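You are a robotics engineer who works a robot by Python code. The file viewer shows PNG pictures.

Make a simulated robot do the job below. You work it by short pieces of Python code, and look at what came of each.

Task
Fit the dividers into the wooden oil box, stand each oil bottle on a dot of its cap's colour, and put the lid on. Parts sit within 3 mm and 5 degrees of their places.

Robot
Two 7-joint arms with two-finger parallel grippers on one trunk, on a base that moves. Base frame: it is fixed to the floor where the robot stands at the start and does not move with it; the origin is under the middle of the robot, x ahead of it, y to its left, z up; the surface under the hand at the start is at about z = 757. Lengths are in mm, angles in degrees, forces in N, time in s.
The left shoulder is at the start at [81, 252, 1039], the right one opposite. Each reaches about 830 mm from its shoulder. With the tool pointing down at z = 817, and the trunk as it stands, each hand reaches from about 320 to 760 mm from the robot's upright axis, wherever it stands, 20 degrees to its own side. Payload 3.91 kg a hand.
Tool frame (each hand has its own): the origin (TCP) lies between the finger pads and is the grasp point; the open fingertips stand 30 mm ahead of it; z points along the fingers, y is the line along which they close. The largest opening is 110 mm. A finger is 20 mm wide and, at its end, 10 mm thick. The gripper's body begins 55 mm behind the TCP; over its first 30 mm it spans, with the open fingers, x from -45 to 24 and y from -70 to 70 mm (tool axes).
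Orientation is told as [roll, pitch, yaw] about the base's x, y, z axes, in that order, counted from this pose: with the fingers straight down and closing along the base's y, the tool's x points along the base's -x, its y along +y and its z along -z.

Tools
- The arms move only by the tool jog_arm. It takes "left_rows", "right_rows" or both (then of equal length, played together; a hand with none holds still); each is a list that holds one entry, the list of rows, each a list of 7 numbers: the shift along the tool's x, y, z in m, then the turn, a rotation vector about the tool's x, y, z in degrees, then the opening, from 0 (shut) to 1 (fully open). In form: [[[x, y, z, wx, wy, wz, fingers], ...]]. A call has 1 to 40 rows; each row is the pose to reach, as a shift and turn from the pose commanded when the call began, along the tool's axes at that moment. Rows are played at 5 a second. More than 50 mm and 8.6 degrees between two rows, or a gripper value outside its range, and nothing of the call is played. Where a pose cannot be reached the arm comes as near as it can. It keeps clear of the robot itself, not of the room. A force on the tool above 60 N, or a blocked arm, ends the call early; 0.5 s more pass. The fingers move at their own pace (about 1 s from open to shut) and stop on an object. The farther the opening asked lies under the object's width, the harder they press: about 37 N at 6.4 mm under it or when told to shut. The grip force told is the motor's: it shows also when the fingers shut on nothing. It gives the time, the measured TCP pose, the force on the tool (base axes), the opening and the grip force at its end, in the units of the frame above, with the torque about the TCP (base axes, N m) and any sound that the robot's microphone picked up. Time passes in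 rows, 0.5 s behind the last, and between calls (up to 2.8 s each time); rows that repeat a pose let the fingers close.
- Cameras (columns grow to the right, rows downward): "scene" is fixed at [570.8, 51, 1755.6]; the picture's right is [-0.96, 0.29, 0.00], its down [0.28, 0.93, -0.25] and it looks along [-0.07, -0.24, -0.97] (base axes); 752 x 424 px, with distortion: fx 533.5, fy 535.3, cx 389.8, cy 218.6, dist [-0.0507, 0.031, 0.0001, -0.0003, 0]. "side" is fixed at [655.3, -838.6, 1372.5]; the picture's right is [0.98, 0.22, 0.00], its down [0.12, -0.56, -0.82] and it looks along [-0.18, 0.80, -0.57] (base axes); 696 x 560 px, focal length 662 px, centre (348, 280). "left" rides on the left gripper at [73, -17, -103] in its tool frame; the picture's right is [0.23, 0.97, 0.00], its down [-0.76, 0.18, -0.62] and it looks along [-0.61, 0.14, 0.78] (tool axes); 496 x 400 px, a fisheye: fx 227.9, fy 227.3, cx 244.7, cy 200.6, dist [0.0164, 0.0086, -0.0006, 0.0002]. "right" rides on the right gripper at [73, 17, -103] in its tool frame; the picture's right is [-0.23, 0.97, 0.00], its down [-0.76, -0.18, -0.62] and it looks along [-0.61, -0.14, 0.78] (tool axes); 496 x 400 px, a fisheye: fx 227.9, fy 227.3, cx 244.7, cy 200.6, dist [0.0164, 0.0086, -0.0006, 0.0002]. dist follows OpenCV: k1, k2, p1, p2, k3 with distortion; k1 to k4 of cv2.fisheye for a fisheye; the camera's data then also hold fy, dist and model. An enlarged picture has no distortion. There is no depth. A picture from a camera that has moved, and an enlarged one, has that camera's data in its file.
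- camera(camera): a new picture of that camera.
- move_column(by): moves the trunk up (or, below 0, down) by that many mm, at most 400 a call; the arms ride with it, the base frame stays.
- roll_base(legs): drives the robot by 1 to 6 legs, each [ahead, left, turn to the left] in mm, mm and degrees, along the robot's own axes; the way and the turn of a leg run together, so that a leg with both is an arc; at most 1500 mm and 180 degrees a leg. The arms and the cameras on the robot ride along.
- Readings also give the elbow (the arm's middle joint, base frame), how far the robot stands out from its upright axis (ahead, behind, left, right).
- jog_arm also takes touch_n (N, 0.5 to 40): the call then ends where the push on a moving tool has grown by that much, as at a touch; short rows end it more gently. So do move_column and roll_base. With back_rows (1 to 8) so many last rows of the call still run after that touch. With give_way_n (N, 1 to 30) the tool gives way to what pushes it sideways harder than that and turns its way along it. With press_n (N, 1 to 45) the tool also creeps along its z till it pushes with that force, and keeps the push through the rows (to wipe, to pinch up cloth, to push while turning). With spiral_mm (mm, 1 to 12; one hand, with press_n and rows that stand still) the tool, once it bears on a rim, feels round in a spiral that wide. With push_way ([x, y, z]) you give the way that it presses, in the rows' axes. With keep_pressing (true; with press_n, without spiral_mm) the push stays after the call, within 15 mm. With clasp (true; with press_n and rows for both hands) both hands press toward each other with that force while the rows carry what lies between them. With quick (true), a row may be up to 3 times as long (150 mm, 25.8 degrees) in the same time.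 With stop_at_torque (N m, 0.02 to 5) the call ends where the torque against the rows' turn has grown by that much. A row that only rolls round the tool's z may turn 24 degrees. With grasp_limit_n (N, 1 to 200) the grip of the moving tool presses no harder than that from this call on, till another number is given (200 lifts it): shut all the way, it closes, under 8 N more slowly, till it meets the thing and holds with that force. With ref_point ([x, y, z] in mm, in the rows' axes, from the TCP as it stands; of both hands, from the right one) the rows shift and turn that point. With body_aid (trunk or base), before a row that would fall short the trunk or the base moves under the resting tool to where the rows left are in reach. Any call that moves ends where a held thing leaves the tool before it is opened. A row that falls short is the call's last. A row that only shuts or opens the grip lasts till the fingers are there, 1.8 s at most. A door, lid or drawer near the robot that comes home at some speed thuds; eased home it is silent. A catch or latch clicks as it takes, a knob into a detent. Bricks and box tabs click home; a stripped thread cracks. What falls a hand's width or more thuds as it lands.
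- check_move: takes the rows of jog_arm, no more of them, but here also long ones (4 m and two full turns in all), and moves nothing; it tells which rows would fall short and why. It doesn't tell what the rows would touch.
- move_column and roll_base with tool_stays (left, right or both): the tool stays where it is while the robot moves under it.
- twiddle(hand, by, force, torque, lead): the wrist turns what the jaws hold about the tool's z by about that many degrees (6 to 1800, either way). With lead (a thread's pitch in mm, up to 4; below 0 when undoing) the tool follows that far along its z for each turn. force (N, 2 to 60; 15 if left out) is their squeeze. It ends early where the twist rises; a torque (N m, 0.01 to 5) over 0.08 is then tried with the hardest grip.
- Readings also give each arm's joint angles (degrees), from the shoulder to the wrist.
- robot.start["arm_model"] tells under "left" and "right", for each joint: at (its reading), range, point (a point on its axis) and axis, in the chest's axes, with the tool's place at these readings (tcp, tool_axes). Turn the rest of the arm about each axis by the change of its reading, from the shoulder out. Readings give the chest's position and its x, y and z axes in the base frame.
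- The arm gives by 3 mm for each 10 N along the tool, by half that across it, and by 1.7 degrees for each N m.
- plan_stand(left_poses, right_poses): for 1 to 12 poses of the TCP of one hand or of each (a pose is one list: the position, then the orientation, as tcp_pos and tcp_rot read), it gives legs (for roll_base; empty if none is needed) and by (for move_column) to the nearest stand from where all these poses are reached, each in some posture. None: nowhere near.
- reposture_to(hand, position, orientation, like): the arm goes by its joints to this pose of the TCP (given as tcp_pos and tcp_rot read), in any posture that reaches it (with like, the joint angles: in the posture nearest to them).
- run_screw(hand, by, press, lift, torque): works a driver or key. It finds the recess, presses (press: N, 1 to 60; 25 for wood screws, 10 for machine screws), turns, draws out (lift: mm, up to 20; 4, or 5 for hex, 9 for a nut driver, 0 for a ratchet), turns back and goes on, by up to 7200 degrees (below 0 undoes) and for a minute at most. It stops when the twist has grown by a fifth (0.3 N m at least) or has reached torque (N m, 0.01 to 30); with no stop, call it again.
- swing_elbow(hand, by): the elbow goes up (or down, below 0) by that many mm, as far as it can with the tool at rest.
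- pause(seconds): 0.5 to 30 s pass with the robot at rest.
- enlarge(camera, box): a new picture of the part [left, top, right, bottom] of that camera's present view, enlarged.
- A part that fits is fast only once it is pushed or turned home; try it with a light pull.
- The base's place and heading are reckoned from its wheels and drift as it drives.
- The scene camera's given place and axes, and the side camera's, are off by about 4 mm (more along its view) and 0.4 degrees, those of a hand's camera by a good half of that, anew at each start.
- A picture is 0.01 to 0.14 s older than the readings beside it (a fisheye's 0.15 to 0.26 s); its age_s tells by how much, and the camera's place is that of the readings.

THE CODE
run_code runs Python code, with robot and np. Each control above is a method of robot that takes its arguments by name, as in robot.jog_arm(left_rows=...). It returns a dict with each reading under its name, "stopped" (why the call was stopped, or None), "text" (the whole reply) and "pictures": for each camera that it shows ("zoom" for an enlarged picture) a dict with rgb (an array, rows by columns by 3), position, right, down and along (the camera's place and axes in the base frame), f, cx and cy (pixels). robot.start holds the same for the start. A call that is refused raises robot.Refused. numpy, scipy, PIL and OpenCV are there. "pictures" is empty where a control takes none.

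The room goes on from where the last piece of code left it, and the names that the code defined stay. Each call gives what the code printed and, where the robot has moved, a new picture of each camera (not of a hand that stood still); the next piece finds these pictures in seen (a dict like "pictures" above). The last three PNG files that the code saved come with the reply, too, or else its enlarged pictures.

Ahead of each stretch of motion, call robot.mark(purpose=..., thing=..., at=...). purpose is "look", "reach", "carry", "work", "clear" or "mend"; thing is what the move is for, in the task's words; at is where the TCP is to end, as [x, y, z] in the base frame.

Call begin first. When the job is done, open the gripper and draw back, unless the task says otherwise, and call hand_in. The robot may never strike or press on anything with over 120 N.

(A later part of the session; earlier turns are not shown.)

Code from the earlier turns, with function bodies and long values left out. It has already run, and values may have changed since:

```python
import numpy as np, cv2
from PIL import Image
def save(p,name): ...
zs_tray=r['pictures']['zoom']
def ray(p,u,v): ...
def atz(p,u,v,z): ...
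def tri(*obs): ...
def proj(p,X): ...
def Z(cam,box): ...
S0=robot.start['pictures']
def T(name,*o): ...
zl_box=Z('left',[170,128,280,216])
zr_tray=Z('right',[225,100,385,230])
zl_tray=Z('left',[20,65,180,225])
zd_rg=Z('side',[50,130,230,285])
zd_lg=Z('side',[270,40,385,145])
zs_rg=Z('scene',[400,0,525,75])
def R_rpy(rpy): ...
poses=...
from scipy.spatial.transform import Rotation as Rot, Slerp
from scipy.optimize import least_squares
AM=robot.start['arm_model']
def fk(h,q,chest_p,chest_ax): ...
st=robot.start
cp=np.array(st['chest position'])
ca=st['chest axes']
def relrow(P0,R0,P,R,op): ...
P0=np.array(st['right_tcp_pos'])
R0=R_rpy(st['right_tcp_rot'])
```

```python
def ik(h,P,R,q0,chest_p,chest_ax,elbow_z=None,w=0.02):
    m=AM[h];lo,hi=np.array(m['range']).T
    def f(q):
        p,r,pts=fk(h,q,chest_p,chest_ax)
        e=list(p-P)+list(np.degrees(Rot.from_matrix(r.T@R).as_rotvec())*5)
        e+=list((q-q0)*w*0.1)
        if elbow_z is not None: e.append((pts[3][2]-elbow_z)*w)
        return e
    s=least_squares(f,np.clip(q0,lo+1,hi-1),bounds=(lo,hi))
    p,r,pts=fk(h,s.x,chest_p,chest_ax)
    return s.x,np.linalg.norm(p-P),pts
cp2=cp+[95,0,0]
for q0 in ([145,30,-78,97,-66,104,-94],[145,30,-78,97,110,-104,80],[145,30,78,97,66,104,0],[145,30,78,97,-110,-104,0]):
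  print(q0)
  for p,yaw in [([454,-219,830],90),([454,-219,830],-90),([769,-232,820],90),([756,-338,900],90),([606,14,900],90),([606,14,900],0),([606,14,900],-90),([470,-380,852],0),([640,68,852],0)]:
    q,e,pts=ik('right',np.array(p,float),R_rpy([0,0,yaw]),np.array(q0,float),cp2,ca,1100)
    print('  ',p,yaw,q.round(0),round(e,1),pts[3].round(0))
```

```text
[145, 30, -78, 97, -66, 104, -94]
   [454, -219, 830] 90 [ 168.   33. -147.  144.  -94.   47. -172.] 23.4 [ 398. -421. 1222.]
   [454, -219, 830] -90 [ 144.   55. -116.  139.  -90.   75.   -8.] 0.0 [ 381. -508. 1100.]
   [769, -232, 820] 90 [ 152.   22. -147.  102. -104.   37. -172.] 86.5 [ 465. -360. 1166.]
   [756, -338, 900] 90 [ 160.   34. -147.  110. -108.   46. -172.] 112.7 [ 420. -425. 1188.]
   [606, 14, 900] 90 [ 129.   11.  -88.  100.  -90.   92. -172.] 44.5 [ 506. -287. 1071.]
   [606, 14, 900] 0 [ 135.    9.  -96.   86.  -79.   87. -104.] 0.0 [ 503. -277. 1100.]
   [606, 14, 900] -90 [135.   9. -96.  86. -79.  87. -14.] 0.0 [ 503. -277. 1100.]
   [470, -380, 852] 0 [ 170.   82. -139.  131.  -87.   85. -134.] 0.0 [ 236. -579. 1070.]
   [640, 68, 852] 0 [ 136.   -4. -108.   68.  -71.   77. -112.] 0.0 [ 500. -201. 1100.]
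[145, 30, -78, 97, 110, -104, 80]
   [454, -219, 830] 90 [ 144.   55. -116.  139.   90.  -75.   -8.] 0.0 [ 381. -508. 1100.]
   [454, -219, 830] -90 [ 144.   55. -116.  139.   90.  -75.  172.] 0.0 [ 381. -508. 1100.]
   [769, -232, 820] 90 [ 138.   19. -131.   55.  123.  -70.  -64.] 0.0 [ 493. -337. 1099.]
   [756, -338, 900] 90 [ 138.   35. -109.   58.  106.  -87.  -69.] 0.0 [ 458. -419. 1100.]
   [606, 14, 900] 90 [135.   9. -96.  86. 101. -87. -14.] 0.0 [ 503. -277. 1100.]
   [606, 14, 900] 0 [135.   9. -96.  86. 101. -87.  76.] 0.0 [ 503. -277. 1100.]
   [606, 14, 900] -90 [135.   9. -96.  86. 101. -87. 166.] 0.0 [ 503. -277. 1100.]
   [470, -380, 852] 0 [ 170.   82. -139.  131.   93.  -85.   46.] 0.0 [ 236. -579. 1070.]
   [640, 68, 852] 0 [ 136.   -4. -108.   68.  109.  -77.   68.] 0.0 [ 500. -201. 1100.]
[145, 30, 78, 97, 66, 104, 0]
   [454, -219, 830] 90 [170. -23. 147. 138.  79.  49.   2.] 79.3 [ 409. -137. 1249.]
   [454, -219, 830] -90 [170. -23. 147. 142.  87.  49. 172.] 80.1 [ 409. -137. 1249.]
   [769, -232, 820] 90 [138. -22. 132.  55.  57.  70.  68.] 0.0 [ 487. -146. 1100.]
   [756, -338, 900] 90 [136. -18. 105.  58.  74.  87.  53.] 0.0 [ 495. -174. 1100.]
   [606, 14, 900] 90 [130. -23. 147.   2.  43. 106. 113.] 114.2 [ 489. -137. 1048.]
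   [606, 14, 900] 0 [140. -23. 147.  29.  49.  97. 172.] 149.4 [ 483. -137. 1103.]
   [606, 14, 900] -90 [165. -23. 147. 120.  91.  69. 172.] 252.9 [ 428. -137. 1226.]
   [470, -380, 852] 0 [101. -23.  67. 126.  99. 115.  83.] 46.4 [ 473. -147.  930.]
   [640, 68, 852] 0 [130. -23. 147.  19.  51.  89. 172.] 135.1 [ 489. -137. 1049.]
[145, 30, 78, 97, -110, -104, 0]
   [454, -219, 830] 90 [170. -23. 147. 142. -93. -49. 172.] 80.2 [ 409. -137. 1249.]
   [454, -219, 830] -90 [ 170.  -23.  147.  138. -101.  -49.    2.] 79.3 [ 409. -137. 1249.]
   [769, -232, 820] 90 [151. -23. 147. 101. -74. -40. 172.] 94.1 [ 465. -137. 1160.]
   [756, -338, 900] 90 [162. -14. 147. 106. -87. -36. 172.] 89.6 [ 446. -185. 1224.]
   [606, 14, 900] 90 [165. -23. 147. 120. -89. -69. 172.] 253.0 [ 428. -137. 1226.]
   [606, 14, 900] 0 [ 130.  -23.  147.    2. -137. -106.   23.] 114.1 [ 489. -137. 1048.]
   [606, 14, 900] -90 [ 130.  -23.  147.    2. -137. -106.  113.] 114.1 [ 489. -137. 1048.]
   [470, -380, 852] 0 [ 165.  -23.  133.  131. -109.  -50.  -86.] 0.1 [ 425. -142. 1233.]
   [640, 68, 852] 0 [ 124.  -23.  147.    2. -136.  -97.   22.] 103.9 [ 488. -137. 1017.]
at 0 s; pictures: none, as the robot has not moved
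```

```python
zs_b1=Z('scene',[305,280,425,345])
zs_b2=Z('scene',[310,338,430,403])
zd_b=Z('side',[386,236,486,316])
print(zs_b1['f'],zs_b2['f'],zd_b['f'])
def crop(p,box,s,name=None,pts=None,lines=None,grid=0,gamma=1.0):
    l,t,r,b=[int(round(x)) for x in box]
    H,W=p['rgb'].shape[:2]; l=max(l,0);t=max(t,0);r=min(r,W);b=min(b,H)
    im=cv2.resize(p['rgb'][t:b,l:r],None,fx=s,fy=s,interpolation=cv2.INTER_CUBIC)
    if gamma!=1: im=(255*(im/255.)**gamma).astype(np.uint8)
    im=np.ascontiguousarray(im)
    f=lambda u,v:(int(round(((u-l+.5)*s-.5)*16)),int(round(((v-t+.5)*s-.5)*16)))
    if grid:
        for u in range((l//grid+1)*grid,r,grid):
            cv2.line(im,f(u,t),f(u,t+8/s),(0,255,255),1,cv2.LINE_AA,4); cv2.putText(im,str(u),(int((u-l)*s)-10,20),0,.35,(0,255,255),1)
        for v in range((t//grid+1)*grid,b,grid):
            cv2.line(im,f(l,v),f(l+8/s,v),(0,255,255),1,cv2.LINE_AA,4); cv2.putText(im,str(v),(10,int((v-t)*s)+4),0,.35,(0,255,255),1)
    if pts is not None:
        for u,v in pts: cv2.circle(im,f(u,v),32,(255,0,0),1,cv2.LINE_AA,4)
    if lines is not None:
        for L in lines:
            for a,c in zip(L[:-1],L[1:]): cv2.line(im,f(*a),f(*c),(0,255,255),1,cv2.LINE_AA,4)
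    if name: Image.fromarray(im).save(name)
    return im
_=crop(zs_b1,[60,20,560,330],2.5,'a.png',grid=20,gamma=.8)
_=crop(zs_b2,[130,60,660,400],2.5,'b.png',grid=20,gamma=.8)
_=crop(zd_b,[0,0,696,560],1.8,'c.png',grid=20,gamma=.8)
```

```text
3331.1 3321.8 4608.9
at 0 s; pictures: a.png, b.png, c.png
```

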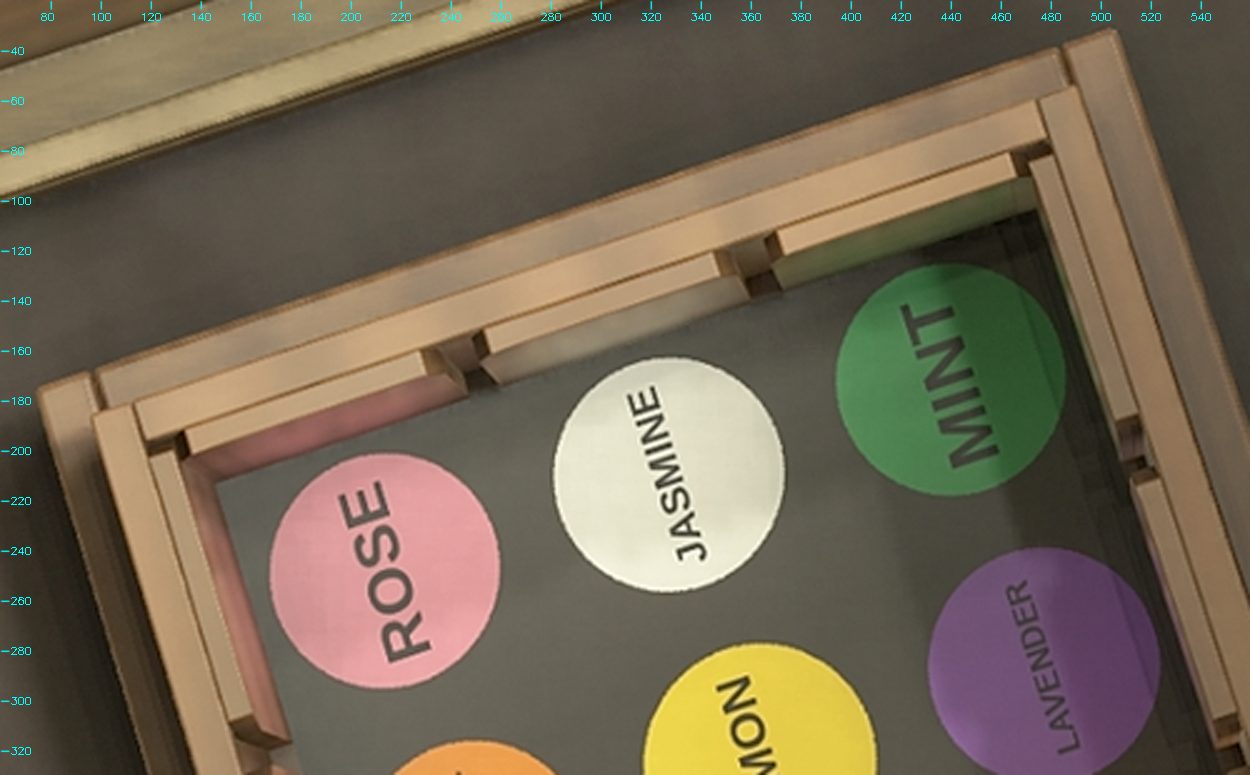

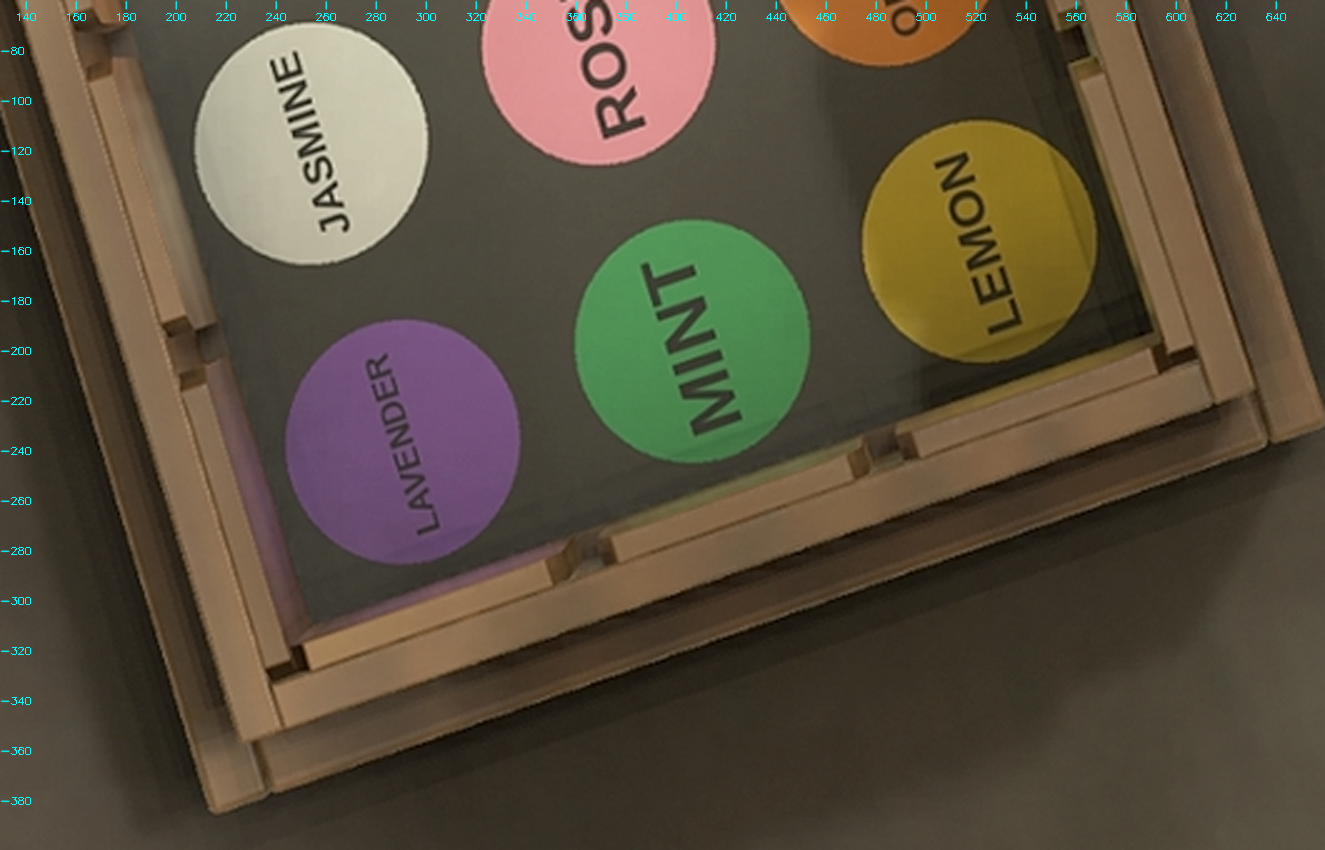

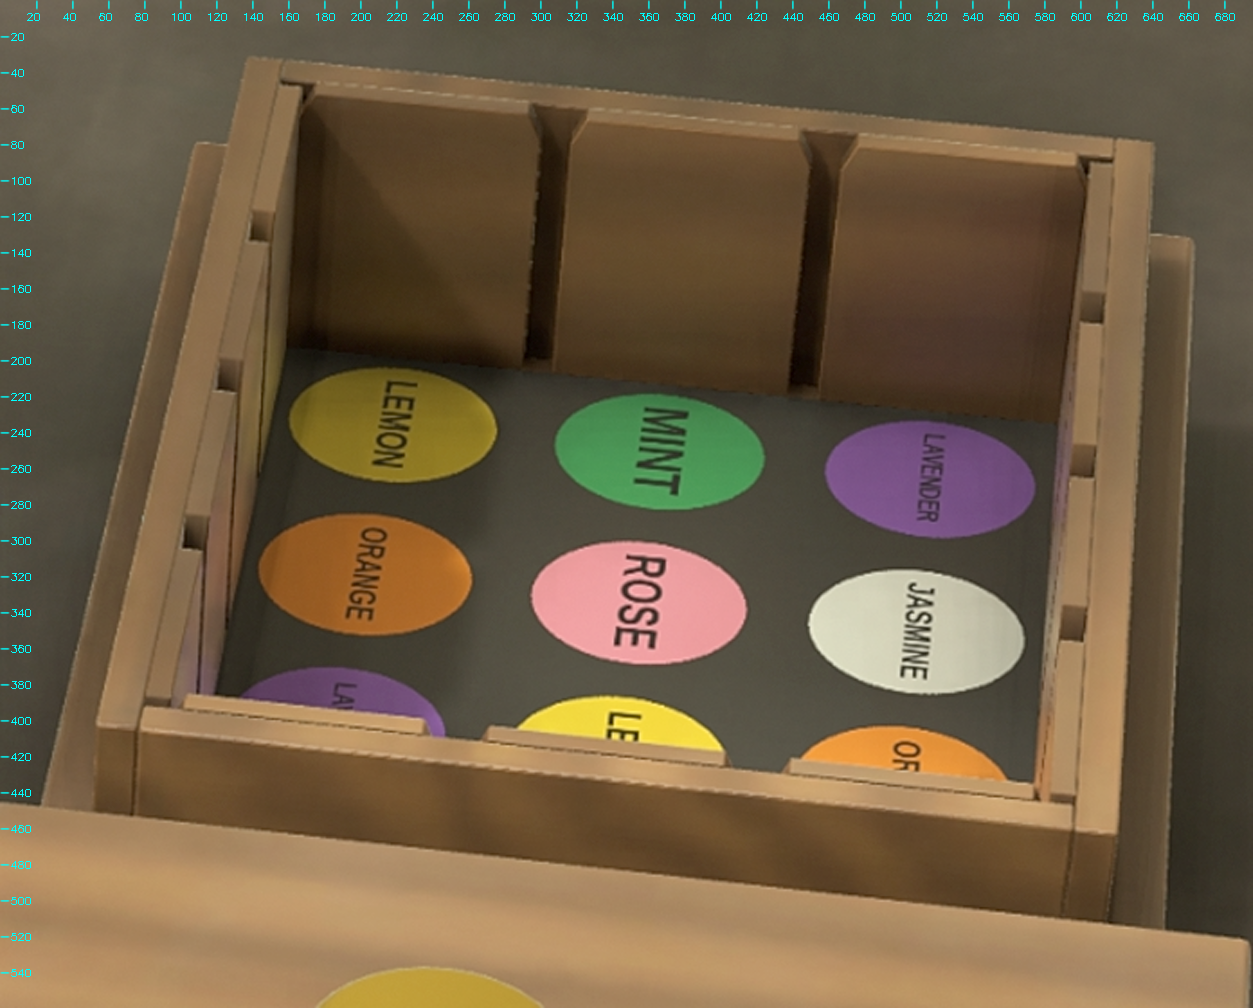

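```python
from scipy.ndimage import map_coordinates, gaussian_filter
def samp(p,uv,sig=0.7):
    key='_g%g'%sig
    if key not in p: p[key]=gaussian_filter(p['rgb'].astype(float),(sig,sig,0))
    uv=np.asarray(uv);sh=uv.shape[:-1];uv=uv.reshape(-1,2)
    return np.stack([map_coordinates(p[key][...,c],[uv[:,1],uv[:,0]],order=1,mode='constant',cval=np.nan) for c in range(3)],-1).reshape(*sh,3)
def fit_disc(p,c,r0,search=3.0,n=72,fixr=False,angs=None,it=2):
    c=np.array(c,float);r=r0
    for k in range(it):
        a=np.linspace(0,2*np.pi,n,endpoint=False) if angs is None else np.radians(angs)
        s=search if k==0 else min(search,1.2)
        rr=np.arange(r-s,r+s,0.05)
        X=c+np.stack([np.cos(a)[:,None]*rr,np.sin(a)[:,None]*rr,0*a[:,None]*rr],-1)
        I=samp(p,proj(p,X.reshape(-1,3)).reshape(len(a),-1,2))
        I=(I/255.)**1.0
        g=np.linalg.norm(np.gradient(gaussian_filter(I,(0,2,0)),axis=1),axis=2)
        ok=~np.isnan(g).any(1)
        if ok.sum()<8: return None
        g=g[ok];j=g.argmax(1);E=X[ok][np.arange(ok.sum()),j,:2]
        f=lambda q:np.linalg.norm(E-q[:2],axis=1)-(r0 if fixr else q[2])
        so=least_squares(f,[c[0],c[1],r],loss='cauchy',f_scale=0.15)
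        c[:2]=so.x[:2];r=r0 if fixr else so.x[2]
    res=f(so.x)
    return c,r,float((abs(res)<0.25).sum()/len(a))
def Rz(d):
    d=np.radians(d);return np.array([[np.cos(d),-np.sin(d),0],[np.sin(d),np.cos(d),0],[0,0,1]])
DOTC=[['green','purple','orange','yellow'],['white','yellow','pink','green'],['pink','orange','white','purple']]  # [ix][iy]
def dotpos(b,i,j,pitch=35.): return np.array(b[:3])+Rz(b[3])@np.array([(i-1)*pitch,(j-1.5)*pitch,0])
b0=[606.8,14.3,765,1.85]
OBS=[]
def cam_of(p):
    pos=np.array(p['position'])
    if np.linalg.norm(pos-S0['scene']['position'])<1: return 'scene'
    if np.linalg.norm(pos-S0['side']['position'])<1: return 'side'
    return p['cam']
zl_box['cam']='left';zl_tray['cam']='left';zr_tray['cam']='right'
for nm,p,ss in (('s1',zs_b1,3.5),('s2',zs_b2,3.5),('side',zd_b,4),('left',zl_box,6)):
    for i in range(3):
        for j in range(4):
            o=fit_disc(p,dotpos(b0,i,j),13.5,ss,it=3)
            if o is not None: print(nm,i,j,o[0],round(o[1],2),round(o[2],2))
```

```text
s1 0 0 [571.79 -39.07 765.  ] 13.52 1.0
s1 0 1 [570.73  -4.1  765.  ] 13.57 1.0
s1 0 2 [569.68  30.71 765.  ] 13.52 0.61
s1 1 0 [606.62 -38.01 765.  ] 13.54 1.0
s1 1 1 [605.56  -3.02 765.  ] 13.56 1.0
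s1 1 2 [604.53  31.79 765.  ] 13.54 0.33
s1 2 0 [641.55 -36.93 765.  ] 13.48 1.0
s1 2 1 [640.49  -1.95 765.  ] 13.52 1.0
s2 0 2 [569.75  30.51 765.  ] 13.5 0.76
s2 0 3 [568.7   65.43 765.  ] 13.46 1.0
s2 1 2 [604.55  31.58 765.  ] 13.5 1.0
s2 1 3 [603.48  66.48 765.  ] 13.46 1.0
s2 2 1 [640.51  -1.98 765.  ] 13.43 0.5
s2 2 2 [639.44  32.64 765.  ] 13.47 1.0
s2 2 3 [638.38  67.54 765.  ] 13.42 1.0
side 0 0 [575.21 -39.28 765.  ] 13.56 0.26
side 0 1 [574.25  -3.94 765.  ] 13.65 0.57
side 0 2 [573.22  30.8  765.  ] 13.49 1.0
side 0 3 [572.18  65.5  765.  ] 13.44 0.99
side 1 0 [607.63 -38.46 765.  ] 13.67 0.26
side 1 1 [609.09  -2.67 765.  ] 13.64 0.6
side 1 2 [608.    32.02 765.  ] 13.49 1.0
side 1 3 [606.97  66.73 765.  ] 13.46 1.0
side 2 0 [644.69 -38.18 765.  ] 14.62 0.15
side 2 1 [643.77  -2.26 765.  ] 14.35 0.47
side 2 2 [642.91  33.24 765.  ] 13.46 1.0
side 2 3 [641.87  67.97 765.  ] 13.42 1.0
left 0 0 [574.54 -40.14 765.  ] 18.45 0.28
left 0 1 [570.01  -3.98 765.  ] 15.44 0.32
left 0 2 [567.98  31.12 765.  ] 14.96 0.33
left 0 3 [573.65  66.01 765.  ] 10.97 0.22
left 1 0 [608.14 -37.27 765.  ] 14.15 0.36
left 1 1 [608.79  -5.37 765.  ] 14.28 0.22
left 1 2 [606.17  31.57 765.  ] 13.87 0.24
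left 1 3 [606.05  65.91 765.  ] 13.74 0.29
left 2 0 [642.84 -37.36 765.  ] 13.48 0.32
left 2 1 [643.46  -3.08 765.  ] 16.72 0.26
left 2 2 [640.85  32.49 765.  ] 13.68 0.19
left 2 3 [639.27  67.82 765.  ] 14.03 0.36
at 0 s; pictures: none, as the robot has not moved
```

```python
def circ(c,r,n=36):
    a=np.linspace(0,2*np.pi,n+1);return np.array(c)+np.stack([r*np.cos(a),r*np.sin(a),0*a],1)
_=crop(zl_box,[30,60,470,440],2.5,'a.png',lines=[proj(zl_box,circ(dotpos(b0,i,j),13.5)) for i in range(3) for j in range(4)],grid=20)
```

```text
at 0 s; pictures: a.png
```

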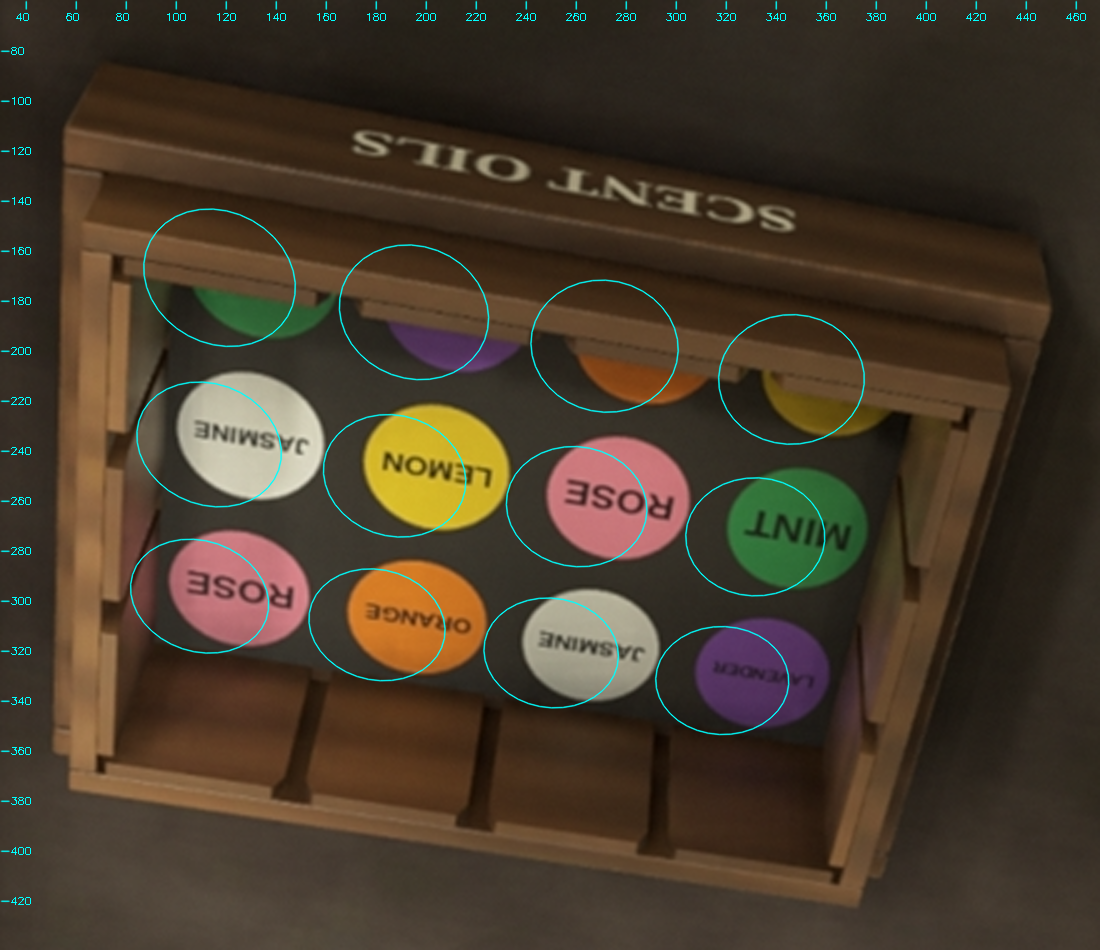

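```python
def zoom_at(cam,base,X,half_px):
    u,v=proj(base,X)[0]; H,W=base['rgb'].shape[:2]
    hw=half_px; hh=half_px*(H/W if cam in('scene','side') else 1)
    box=[max(0,u-hw),max(0,v-hh),min(W,u+hw),min(H,v+hh)]
    p=Z(cam,[float(round(x,1)) for x in box]); p['cam']=cam
    return p
caps0={'white1':(471,75),'pink1':(406,48),'orange1':(338,68),'purple1':(418,110),'purple2':(368,115),'yellow1':(470,144),'yellow2':(370,164),'green1':(484,186),'pink2':(494,225),'white2':(238,222),'orange2':(263,258),'green2':(265,340)}
CAP={k:atz(zs_tray,*v,839.3) for k,v in caps0.items()}
def far_angs(p,X,span=85,n=50):
    d=np.array(X[:2])-np.array(p['position'][:2]);a=np.degrees(np.arctan2(d[1],d[0]));return a+np.linspace(-span,span,n)
ZC={}
tiles=[]
for cam in('scene','side'):
  row=[]
  for k,X in CAP.items():
    p=zoom_at(cam,S0[cam],X,58);ZC[cam,k]=p
    c=X+([1.8,0,0] if cam=='side' else [0,0,0])*np.array(1.8)
    o=fit_disc(p,c,10,3.0,angs=far_angs(p,X,100),it=3)
    print(cam,k,X,o[0],round(o[1],2),round(o[2],2))
    u,v=proj(p,o[0])[0]
    im=crop(p,[u-70,v-60,u+70,v+80],1.5,lines=[proj(p,circ(o[0],o[1]))]);row.append(cv2.resize(im,(210,210)))
  tiles+= [np.hstack(row[:6]),np.hstack(row[6:])]
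Image.fromarray(np.vstack(tiles)).save('a.png')
```

```text
scene white1 [ 469.38 -337.41  839.3 ] [ 469.93 -334.68  839.3 ] 9.16 0.26
scene pink1 [ 524.56 -385.13  839.3 ] [ 524.14 -386.14  839.3 ] 10.42 0.88
scene orange1 [ 596.75 -383.85  839.3 ] [ 596.91 -386.47  839.3 ] 10.43 0.94
scene purple1 [ 531.24 -316.47  839.3 ] [ 530.97 -317.15  839.3 ] 10.21 0.98
scene purple2 [ 580.78 -325.81  839.3 ] [ 581.32 -326.75  839.3 ] 10.15 1.0
scene yellow1 [ 491.47 -266.71  839.3 ] [ 491.73 -267.54  839.3 ] 10.39 0.98
scene yellow2 [ 592.35 -275.24  839.3 ] [ 592.05 -276.26  839.3 ] 10.26 1.0
scene green1 [ 490.73 -220.78  839.3 ] [ 489.86 -221.61  839.3 ] 10.32 0.96
scene pink2 [ 492.85 -179.88  839.3 ] [ 492.55 -180.6   839.3 ] 10.4 1.0
scene white2 [ 731.24 -254.95  839.3 ] [ 732.67 -256.65  839.3 ] 10.36 0.98
scene orange2 [ 716.34 -212.8   839.3 ] [ 718.31 -214.21  839.3 ] 10.21 1.0
scene green2 [ 733.21 -134.7   839.3 ] [ 735.15 -136.29  839.3 ] 10.32 0.86
side white1 [ 469.38 -337.41  839.3 ] [ 473.99 -336.48  839.3 ] 8.57 0.32
side pink1 [ 524.56 -385.13  839.3 ] [ 527.48 -384.91  839.3 ] 10.44 0.96
side orange1 [ 596.75 -383.85  839.3 ] [ 600.01 -384.99  839.3 ] 10.44 0.9
side purple1 [ 531.24 -316.47  839.3 ] [ 534.5  -316.27  839.3 ] 10.48 1.0
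side purple2 [ 580.78 -325.81  839.3 ] [ 584.71 -325.5   839.3 ] 10.43 0.96
side yellow1 [ 491.47 -266.71  839.3 ] [ 495.19 -267.26  839.3 ] 10.46 1.0
side yellow2 [ 592.35 -275.24  839.3 ] [ 595.38 -275.37  839.3 ] 10.46 1.0
side green1 [ 490.73 -220.78  839.3 ] [ 493.42 -221.51  839.3 ] 10.41 1.0
side pink2 [ 492.85 -179.88  839.3 ] [ 495.99 -180.8   839.3 ] 10.41 1.0
side white2 [ 731.24 -254.95  839.3 ] [ 735.85 -255.43  839.3 ] 10.43 0.98
side orange2 [ 716.34 -212.8   839.3 ] [ 721.49 -213.05  839.3 ] 10.35 0.94
side green2 [ 733.21 -134.7   839.3 ] [ 738.45 -135.62  839.3 ] 10.42 0.98
at 0 s; pictures: a.png
```

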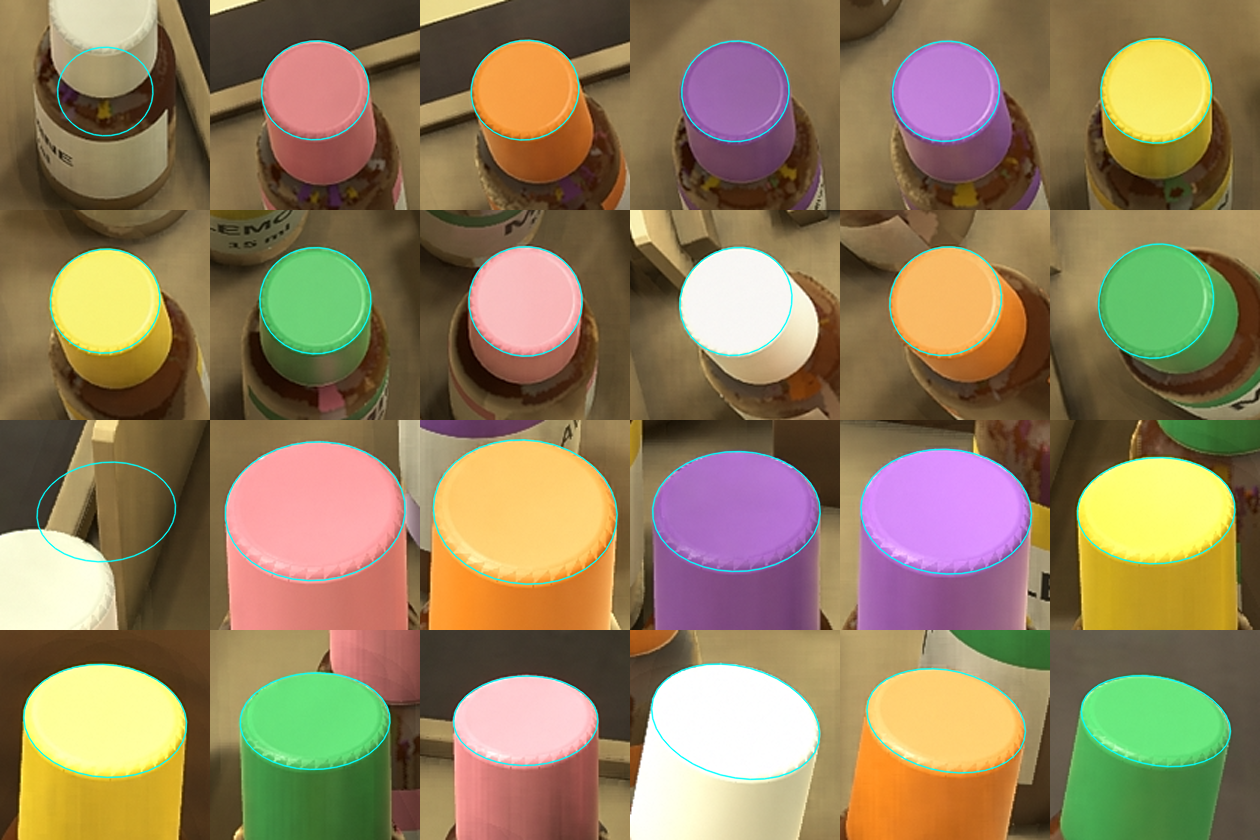

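```python
CAP['white1']=atz(zs_tray,470,62,839.3)
def coarse(p,c,r,rng=9,angs=None,step=0.75):
    a=np.radians(np.arange(0,360,10) if angs is None else angs[::2])
    U=np.stack([np.cos(a),np.sin(a),0*a],1)
    g=np.arange(-rng,rng+.01,step);D=np.array([[x,y,0] for x in g for y in g])
    Xi=(c+D)[:,None]+U*(r-.8);Xo=(c+D)[:,None]+U*(r+.8)
    Ii=samp(p,proj(p,Xi.reshape(-1,3))).reshape(len(D),-1,3);Io=samp(p,proj(p,Xo.reshape(-1,3))).reshape(len(D),-1,3)
    s=np.nan_to_num(np.minimum(np.linalg.norm(Ii-Io,axis=2),60)).mean(1)-0.5*np.nan_to_num(np.linalg.norm(np.nanstd(Ii,axis=1),axis=1))
    return c+D[s.argmax()]
OBS=[]
def addobs(p,name,uv,sig_mm,X,ep=0):
    d=np.linalg.norm(np.array(X)-p['position'])
    o,r=ray(p,*uv)
    OBS.append(dict(cam=cam_of(p),name=name,ray=np.array([r@p['right'],r@p['down'],r@p['along']]),pos=np.array(p['position'],float),Rc=np.array([p['right'],p['down'],p['along']],float).T,sig=sig_mm/d,ep=ep,X0=np.array(X,float),t=p.get('t',0)))
def obs_disc(p,name,X,r,cap,rng=9,sig=0.15,ep=0,minq=0.7):
    an=far_angs(p,X,100) if cap else None
    c=coarse(p,np.array(X,float),r,rng,an) if rng else X
    o=fit_disc(p,c,r,1.5,angs=an,it=3,fixr=True)
    if o is None: return None
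    if o[2]>=minq: addobs(p,name,proj(p,o[0])[0],sig,o[0],ep)
    return o
rows=[]
for cam in('scene','side'):
  for k,X in CAP.items():
    p=zoom_at(cam,S0[cam],X,58);o=obs_disc(p,k,X,10.4,True,5)
    if o[2]<.9: print(cam,k,o)
for p in (zs_b1,zs_b2,zd_b):
  for i in range(3):
    for j in range(4): obs_disc(p,f'dot{i}{j}',dotpos(b0,i,j),13.5,False,4,0.1,minq=.55)
for i in (1,2):
    for j in range(4): print(i,j,obs_disc(zl_box,f'dot{i}{j}',dotpos(b0,i,j)+[0,7,0],13.5,False,4,0.15))
tiles=[]
for cam,ks in (('right',['white1','pink1','orange1','purple1','purple2','yellow1','yellow2','pink2']),('left',['white1','pink1','orange1','purple1','purple2','yellow1','green1','pink2'])):
  row=[]
  for k in ks:
    X=CAP[k];p=zoom_at(cam,S0[cam],X,30);o=obs_disc(p,k,X,10.4,True,11,0.3)
    print(cam,k,o[0]-X,o[2])
    u,v=proj(p,o[0])[0]
    im=crop(p,[u-70,v-70,u+70,v+70],1.5,lines=[proj(p,circ(o[0],o[1]))]);row.append(cv2.resize(im,(170,170)))
  tiles.append(np.hstack(row))
Image.fromarray(np.vstack(tiles)).save('a.png')
```

```text
scene pink1 (array([ 524.14, -386.16,  839.3 ]), 10.4, 0.86)
scene purple1 (array([ 531.09, -316.91,  839.3 ]), 10.4, 0.86)
scene purple2 (array([ 581.38, -326.45,  839.3 ]), 10.4, 0.8)
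scene orange2 (array([ 718.26, -213.98,  839.3 ]), 10.4, 0.84)
scene green2 (array([ 735.12, -136.19,  839.3 ]), 10.4, 0.84)
numpy/lib/_nanfunctions_impl.py:2015: RuntimeWarning: Degrees of freedom <= 0 for slice.
  var = nanvar(a, axis=axis, dtype=dtype, out=out, ddof=ddof,
1 0 (array([604.86, -30.74, 765.  ]), 13.5, 0.8888888888888888)
1 1 (array([603.74,   4.23, 765.  ]), 13.5, 0.6388888888888888)
1 2 (array([602.5 ,  39.24, 765.  ]), 13.5, 0.9305555555555556)
1 3 (array([601.37,  74.27, 765.  ]), 13.5, 0.9722222222222222)
2 0 (array([639.85, -29.59, 765.  ]), 13.5, 0.9583333333333334)
2 1 (array([638.66,   5.43, 765.  ]), 13.5, 0.8472222222222222)
2 2 (array([637.52,  40.37, 765.  ]), 13.5, 0.9305555555555556)
2 3 (array([636.37,  75.41, 765.  ]), 13.5, 1.0)
right white1 [-4.4   3.32  0.  ] 1.0
right pink1 [-4.56  3.59  0.  ] 0.82
right orange1 [-5.06  1.56  0.  ] 0.98
right purple1 [-3.63  2.91  0.  ] 0.94
right purple2 [-3.94  2.51  0.  ] 0.94
right yellow1 [-2.62  2.21  0.  ] 1.0
right yellow2 [-4.14  1.78  0.  ] 1.0
right pink2 [-2.48  1.43  0.  ] 1.0
left white1 [-2.37  4.62  0.  ] 0.64
left pink1 [-0.9   4.36  0.  ] 0.44
left orange1 [-0.73  3.63  0.  ] 0.9
left purple1 [-1.35  5.55  0.  ] 0.84
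left purple2 [-0.36  5.35  0.  ] 0.86
left yellow1 [-1.23  5.1   0.  ] 0.9
left green1 [-2.6   5.32  0.  ] 0.98
left pink2 [-2.08  5.44  0.  ] 1.0
at 0 s; pictures: a.png
```

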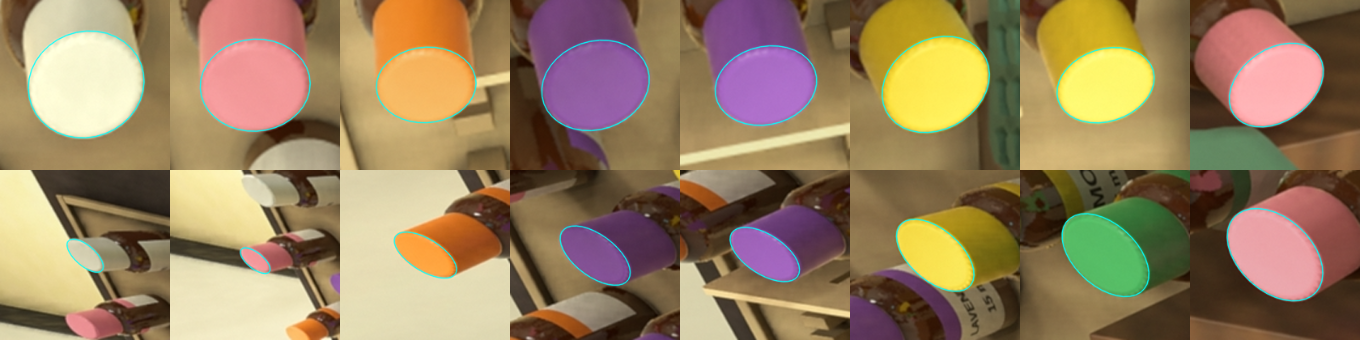

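```python
def finger_lines(P,R,op,s):
    L=[]
    y0=s*op/2;y1=s*(op/2+10)
    L.append([[-10,y0,30],[10,y0,30],[10,y1,30],[-10,y1,30],[-10,y0,30]])
    for x in(-10,10):
        L.append([[x,y0,30],[x,y0,-40]]);L.append([[x,y1,30],[x,y1,5]])
    return [np.array(l)@R.T+P for l in L]
Pr=np.array(st['right_tcp_pos']);Rr=R_rpy(st['right_tcp_rot']);Pl=np.array(st['left_tcp_pos'])
ims=[];ZF={}
for cam,P in(('right',Pr),('left',Pl)):
    row=[]
    for s in(-1,1):
        X=P+Rr@np.array([0,s*60,10]);p=zoom_at(cam,S0[cam],X,42);ZF[cam,s]=p
        row.append(crop(p,[0,0,496,496],1.3,lines=[proj(p,l) for l in finger_lines(P,Rr,110,s)],grid=40,gamma=.6))
    ims.append(np.hstack(row))
Image.fromarray(np.vstack(ims)).save('a.png')
ims=[]
for cam,P,s in(('side',Pr,-1),('side',Pr,1),('side',Pl,-1),('side',Pl,1),('scene',Pr,1)):
    X=P+Rr@np.array([0,s*60,15]);p=zoom_at(cam,S0[cam],X,50);ZF[cam,tuple(P),s]=p
    u,v=proj(p,X)[0]
    ims.append(cv2.resize(crop(p,[u-150,v-150,u+150,v+150],1.5,lines=[proj(p,l) for l in finger_lines(P,Rr,110,s)],grid=40,gamma=.6),(450,450)))
Image.fromarray(np.vstack([np.hstack(ims[:3]),np.hstack(ims[3:]+[ims[0]*0])])).save('b.png')
```

```text
at 0 s; pictures: a.png, b.png
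```

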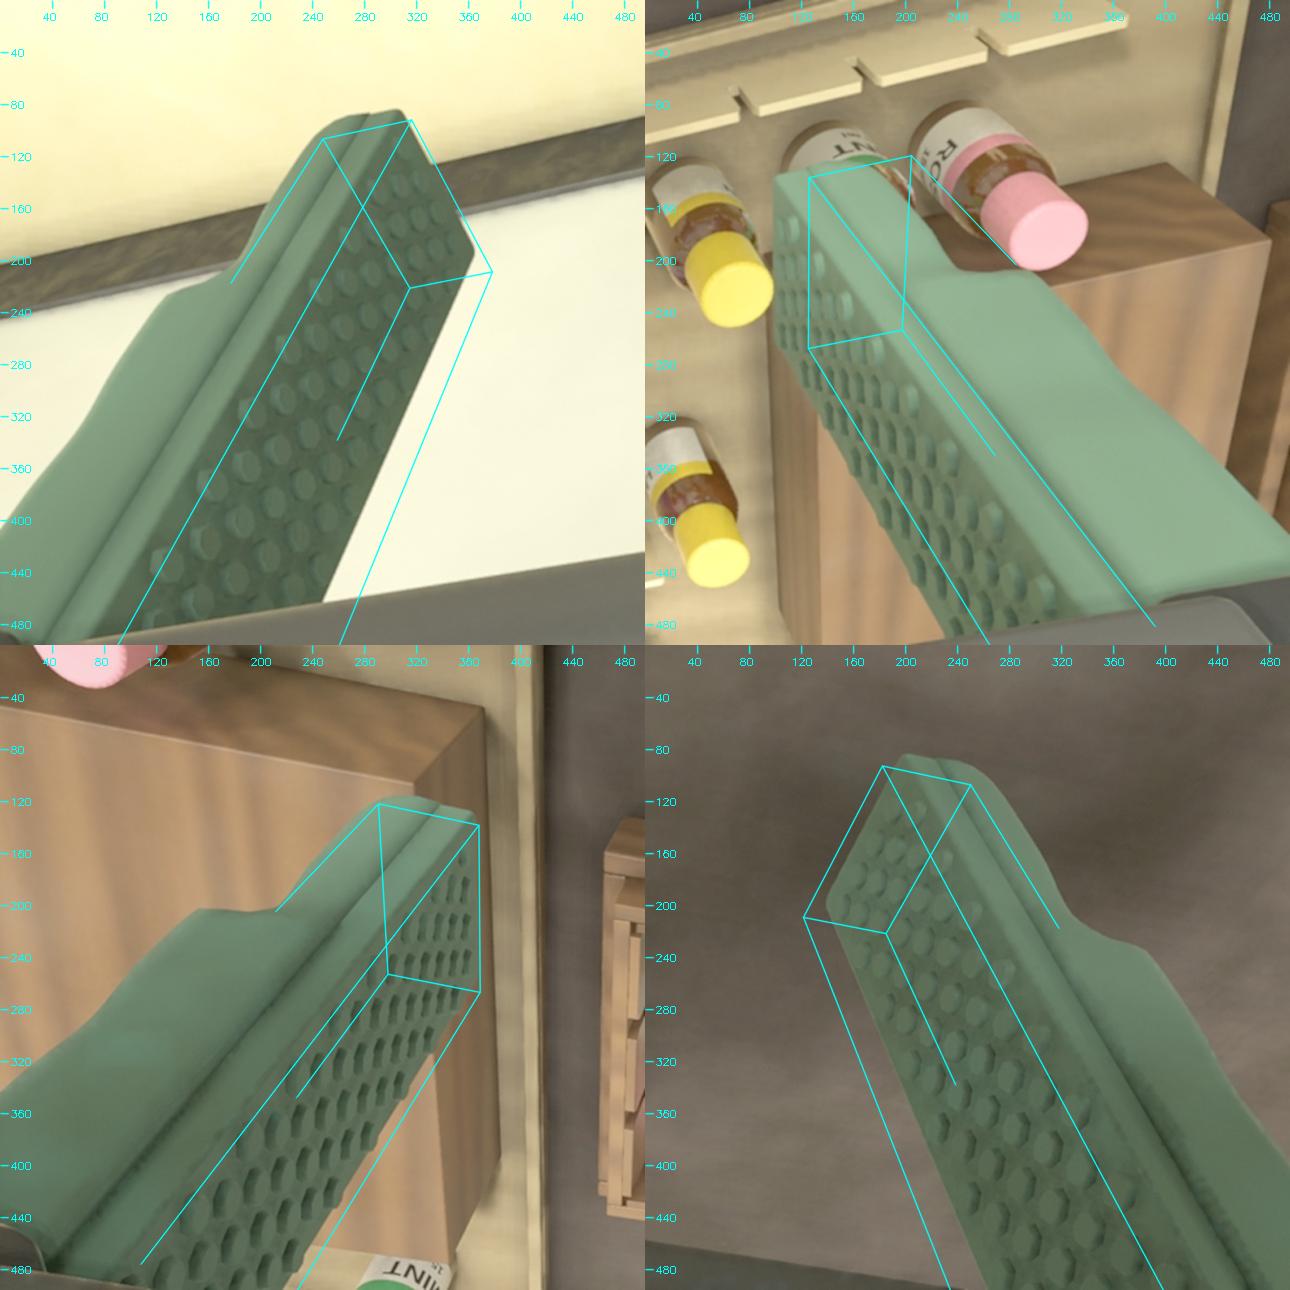

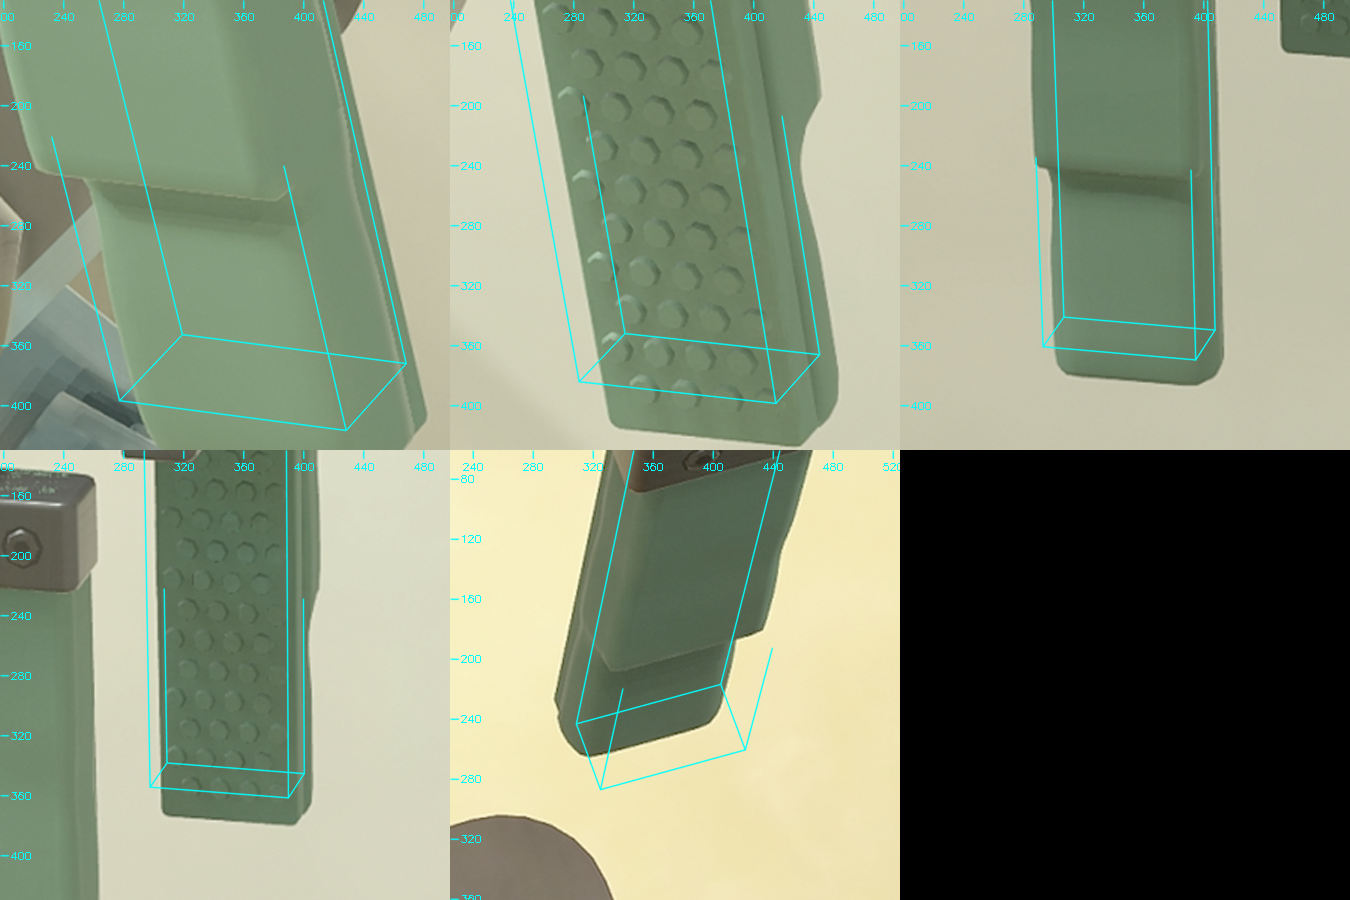

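```python
KNOWN={}
def addknown(p,name,uv,X,sig=0.4):
    KNOWN[name]=np.array(X,float);addobs(p,name,uv,sig,X)
g=lambda u,v,s=1.3:((u+.5)/s-.5,(v+.5)/s-.5)
def fp(P,x,s): return P+Rr@np.array([x,s*55.4,30])
addknown(ZF['right',-1],'fr-+',g(401,109),fp(Pr,10,-1));addknown(ZF['right',-1],'fr--',g(477,254),fp(Pr,-10,-1))
addknown(ZF['right',1],'fr++',g(130,174),fp(Pr,10,1));addknown(ZF['right',1],'fr+-',g(131,344),fp(Pr,-10,1))
addknown(ZF['left',-1],'fl-+',g(474,169),fp(Pl,10,-1));addknown(ZF['left',-1],'fl--',g(471,340),fp(Pl,-10,-1))
addknown(ZF['left',1],'fl++',g(258,109),fp(Pl,10,1));addknown(ZF['left',1],'fl+-',g(180,259),fp(Pl,-10,1))
def gt(cam,P,s,u,v):
    p=ZF[cam,tuple(P),s];a,b=proj(p,P+Rr@np.array([0,s*60,15]))[0]
    return p,(round(a-150)+(u+.5)/1.5-.5,round(b-150)+(v+.5)/1.5-.5)
p,uv=gt('side',Pr,1,161,427);addknown(p,'fr++',uv,fp(Pr,10,1),.6)
p,uv=gt('side',Pr,1,356,448);addknown(p,'fr+-',uv,fp(Pr,-10,1),.6)
p,uv=gt('side',Pl,1,161,365);addknown(p,'fl++',uv,fp(Pl,10,1),.6)
p,uv=gt('side',Pl,1,299,376);addknown(p,'fl+-',uv,fp(Pl,-10,1),.6)
p,uv=gt('scene',Pr,1,105,252);addknown(p,'fr+-',uv,fp(Pr,-10,1),1.0)
CAMS=['scene','side','left','right']
PRI={'scene':(4,.4),'side':(4,.4),'left':(2,.25),'right':(2,.25)}
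CAL={c:np.zeros(6) for c in CAMS}; EP={0:np.zeros(4)}
G={'box':np.array(b0,float),'zcap':839.3,'pitch':35.}
def epoch_T(e):  # reported frame of the hand cameras in epoch e -> working frame
    return Rz(e[3]),e[:3]
def BA(verbose=True,ref=0):
    names=sorted({o['name'] for o in OBS if not o['name'].startswith('dot') and o['name'] not in KNOWN})
    X0={n:[o['X0'] for o in OBS if o['name']==n][-1] for n in names}
    eps=sorted({o['ep'] for o in OBS if o['cam'] in('left','right')}-{ref})
    x0=np.concatenate([CAL[c] for c in CAMS]+[G['box'],[G['zcap'],G['pitch']]]+[EP.get(e,np.zeros(4)) for e in eps]+[X0[n] for n in names])
    def unpack(x):
        cal={c:x[6*i:6*i+6] for i,c in enumerate(CAMS)};k=30
        ep={e:x[k+4*i:k+4*i+4] for i,e in enumerate(eps)};ep[ref]=np.zeros(4);k+=4*len(eps)
        return cal,x[24:28],x[28],x[29],ep,{n:x[k+3*i:k+3*i+3] for i,n in enumerate(names)}
    def f(x,det=False):
        cal,b,zc,pit,ep,Xs=unpack(x);res=[];D=[]
        Rd={c:Rot.from_rotvec(np.radians(cal[c][3:])).as_matrix() for c in CAMS}
        for o in OBS:
            n=o['name'];c=o['cam']
            X=dotpos(b,int(n[3]),int(n[4]),pit) if n.startswith('dot') else KNOWN[n] if n in KNOWN else Xs[n]
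            if n in KNOWN:
                if c in('scene','side'): Re,te=epoch_T(ep[o['ep']]);X=Re@X+te
            elif c in('left','right'):
                Re,te=epoch_T(ep[o['ep']]);X=Re.T@(X-te)
            v=Rd[c].T@(o['Rc'].T@(X-o['pos'])-cal[c][:3]);d=np.linalg.norm(v)
            e=v/d-o['ray'];res+=list(e/o['sig']);D.append(np.linalg.norm(e)*d)
        for c in CAMS: res+=list(cal[c][:3]/PRI[c][0]/np.array([1,1,1.5]))+list(cal[c][3:]/PRI[c][1])
        for n in names:
            if n in CAP: res.append((Xs[n][2]-zc)/0.1)
            res+=list((Xs[n]-X0[n])/100)
        for e in eps: res+=list(ep[e]/np.array([10,10,1.,1]))
        res.append((pit-35)/0.2)
        return D if det else np.array(res)
    s=least_squares(f,x0,loss='soft_l1',f_scale=2)
    cal,b,zc,pit,ep,Xs=unpack(s.x)
    CAL.update(cal);G.update(box=b,zcap=zc,pitch=pit);EP.update(ep);G['X']=Xs
    sd=np.sqrt(np.diag(np.linalg.inv(s.jac.T@s.jac)))
    if verbose:
        for i,c in enumerate(CAMS): print(c,cal[c],'sd',sd[6*i:6*i+6])
        print('box',b,sd[24:28],'zcap',zc,'pitch',pit,'ep',ep)
        D=np.array(f(s.x,True))
        for c in CAMS:
            d=D[[o['cam']==c for o in OBS]];print(c,len(d),'rms mm',np.sqrt((d**2).mean()).round(2),'max',d.max().round(2))
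        print([(o['cam'],o['name'],round(d,2)) for o,d in zip(OBS,D) if d>.6])
BA()
for k in CAP: print(k,G['X'][k])
```

```text
scene [-0.51 -0.35 -2.31 -0.33  0.21  0.19] sd [2.24 1.89 1.14 0.11 0.14 0.07]
side [-4.7  -1.6   3.41  0.18  0.1   0.26] sd [1.15 0.82 1.39 0.05 0.07 0.05]
left [-0.29  0.64  1.78 -0.09 -0.25  0.3 ] sd [0.34 0.32 0.41 0.07 0.09 0.06]
right [ 2.68  1.43 -4.29 -0.07 -0.08 -0.22] sd [0.43 0.41 0.49 0.1  0.1  0.09]
box [604.58  20.29 765.77   1.48] [0.49 0.5  0.71 0.08] zcap 839.595299401176 pitch 34.89413578261305 ep {0: array([0., 0., 0., 0.])}
scene 26 rms mm 0.18 max 0.82
side 23 rms mm 0.21 max 0.75
left 17 rms mm 0.24 max 0.71
right 12 rms mm 0.19 max 0.45
[('left', 'fl--', np.float64(0.71)), ('side', 'fr++', np.float64(0.75)), ('scene', 'fr+-', np.float64(0.82))]
white1 [ 463.17 -345.98  839.61]
pink1 [ 522.03 -379.88  839.6 ]
orange1 [ 594.71 -380.47  839.61]
purple1 [ 529.28 -310.93  839.59]
purple2 [ 579.52 -320.64  839.58]
yellow1 [ 490.05 -261.48  839.59]
yellow2 [ 590.42 -270.4   839.6 ]
green1 [ 488.4  -215.53  839.59]
pink2 [ 491.19 -174.67  839.6 ]
white2 [ 731.08 -251.51  839.6 ]
orange2 [ 716.91 -208.92  839.58]
green2 [ 734.21 -131.26  839.59]
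at 0 s; pictures: none, as the robot has not moved
```

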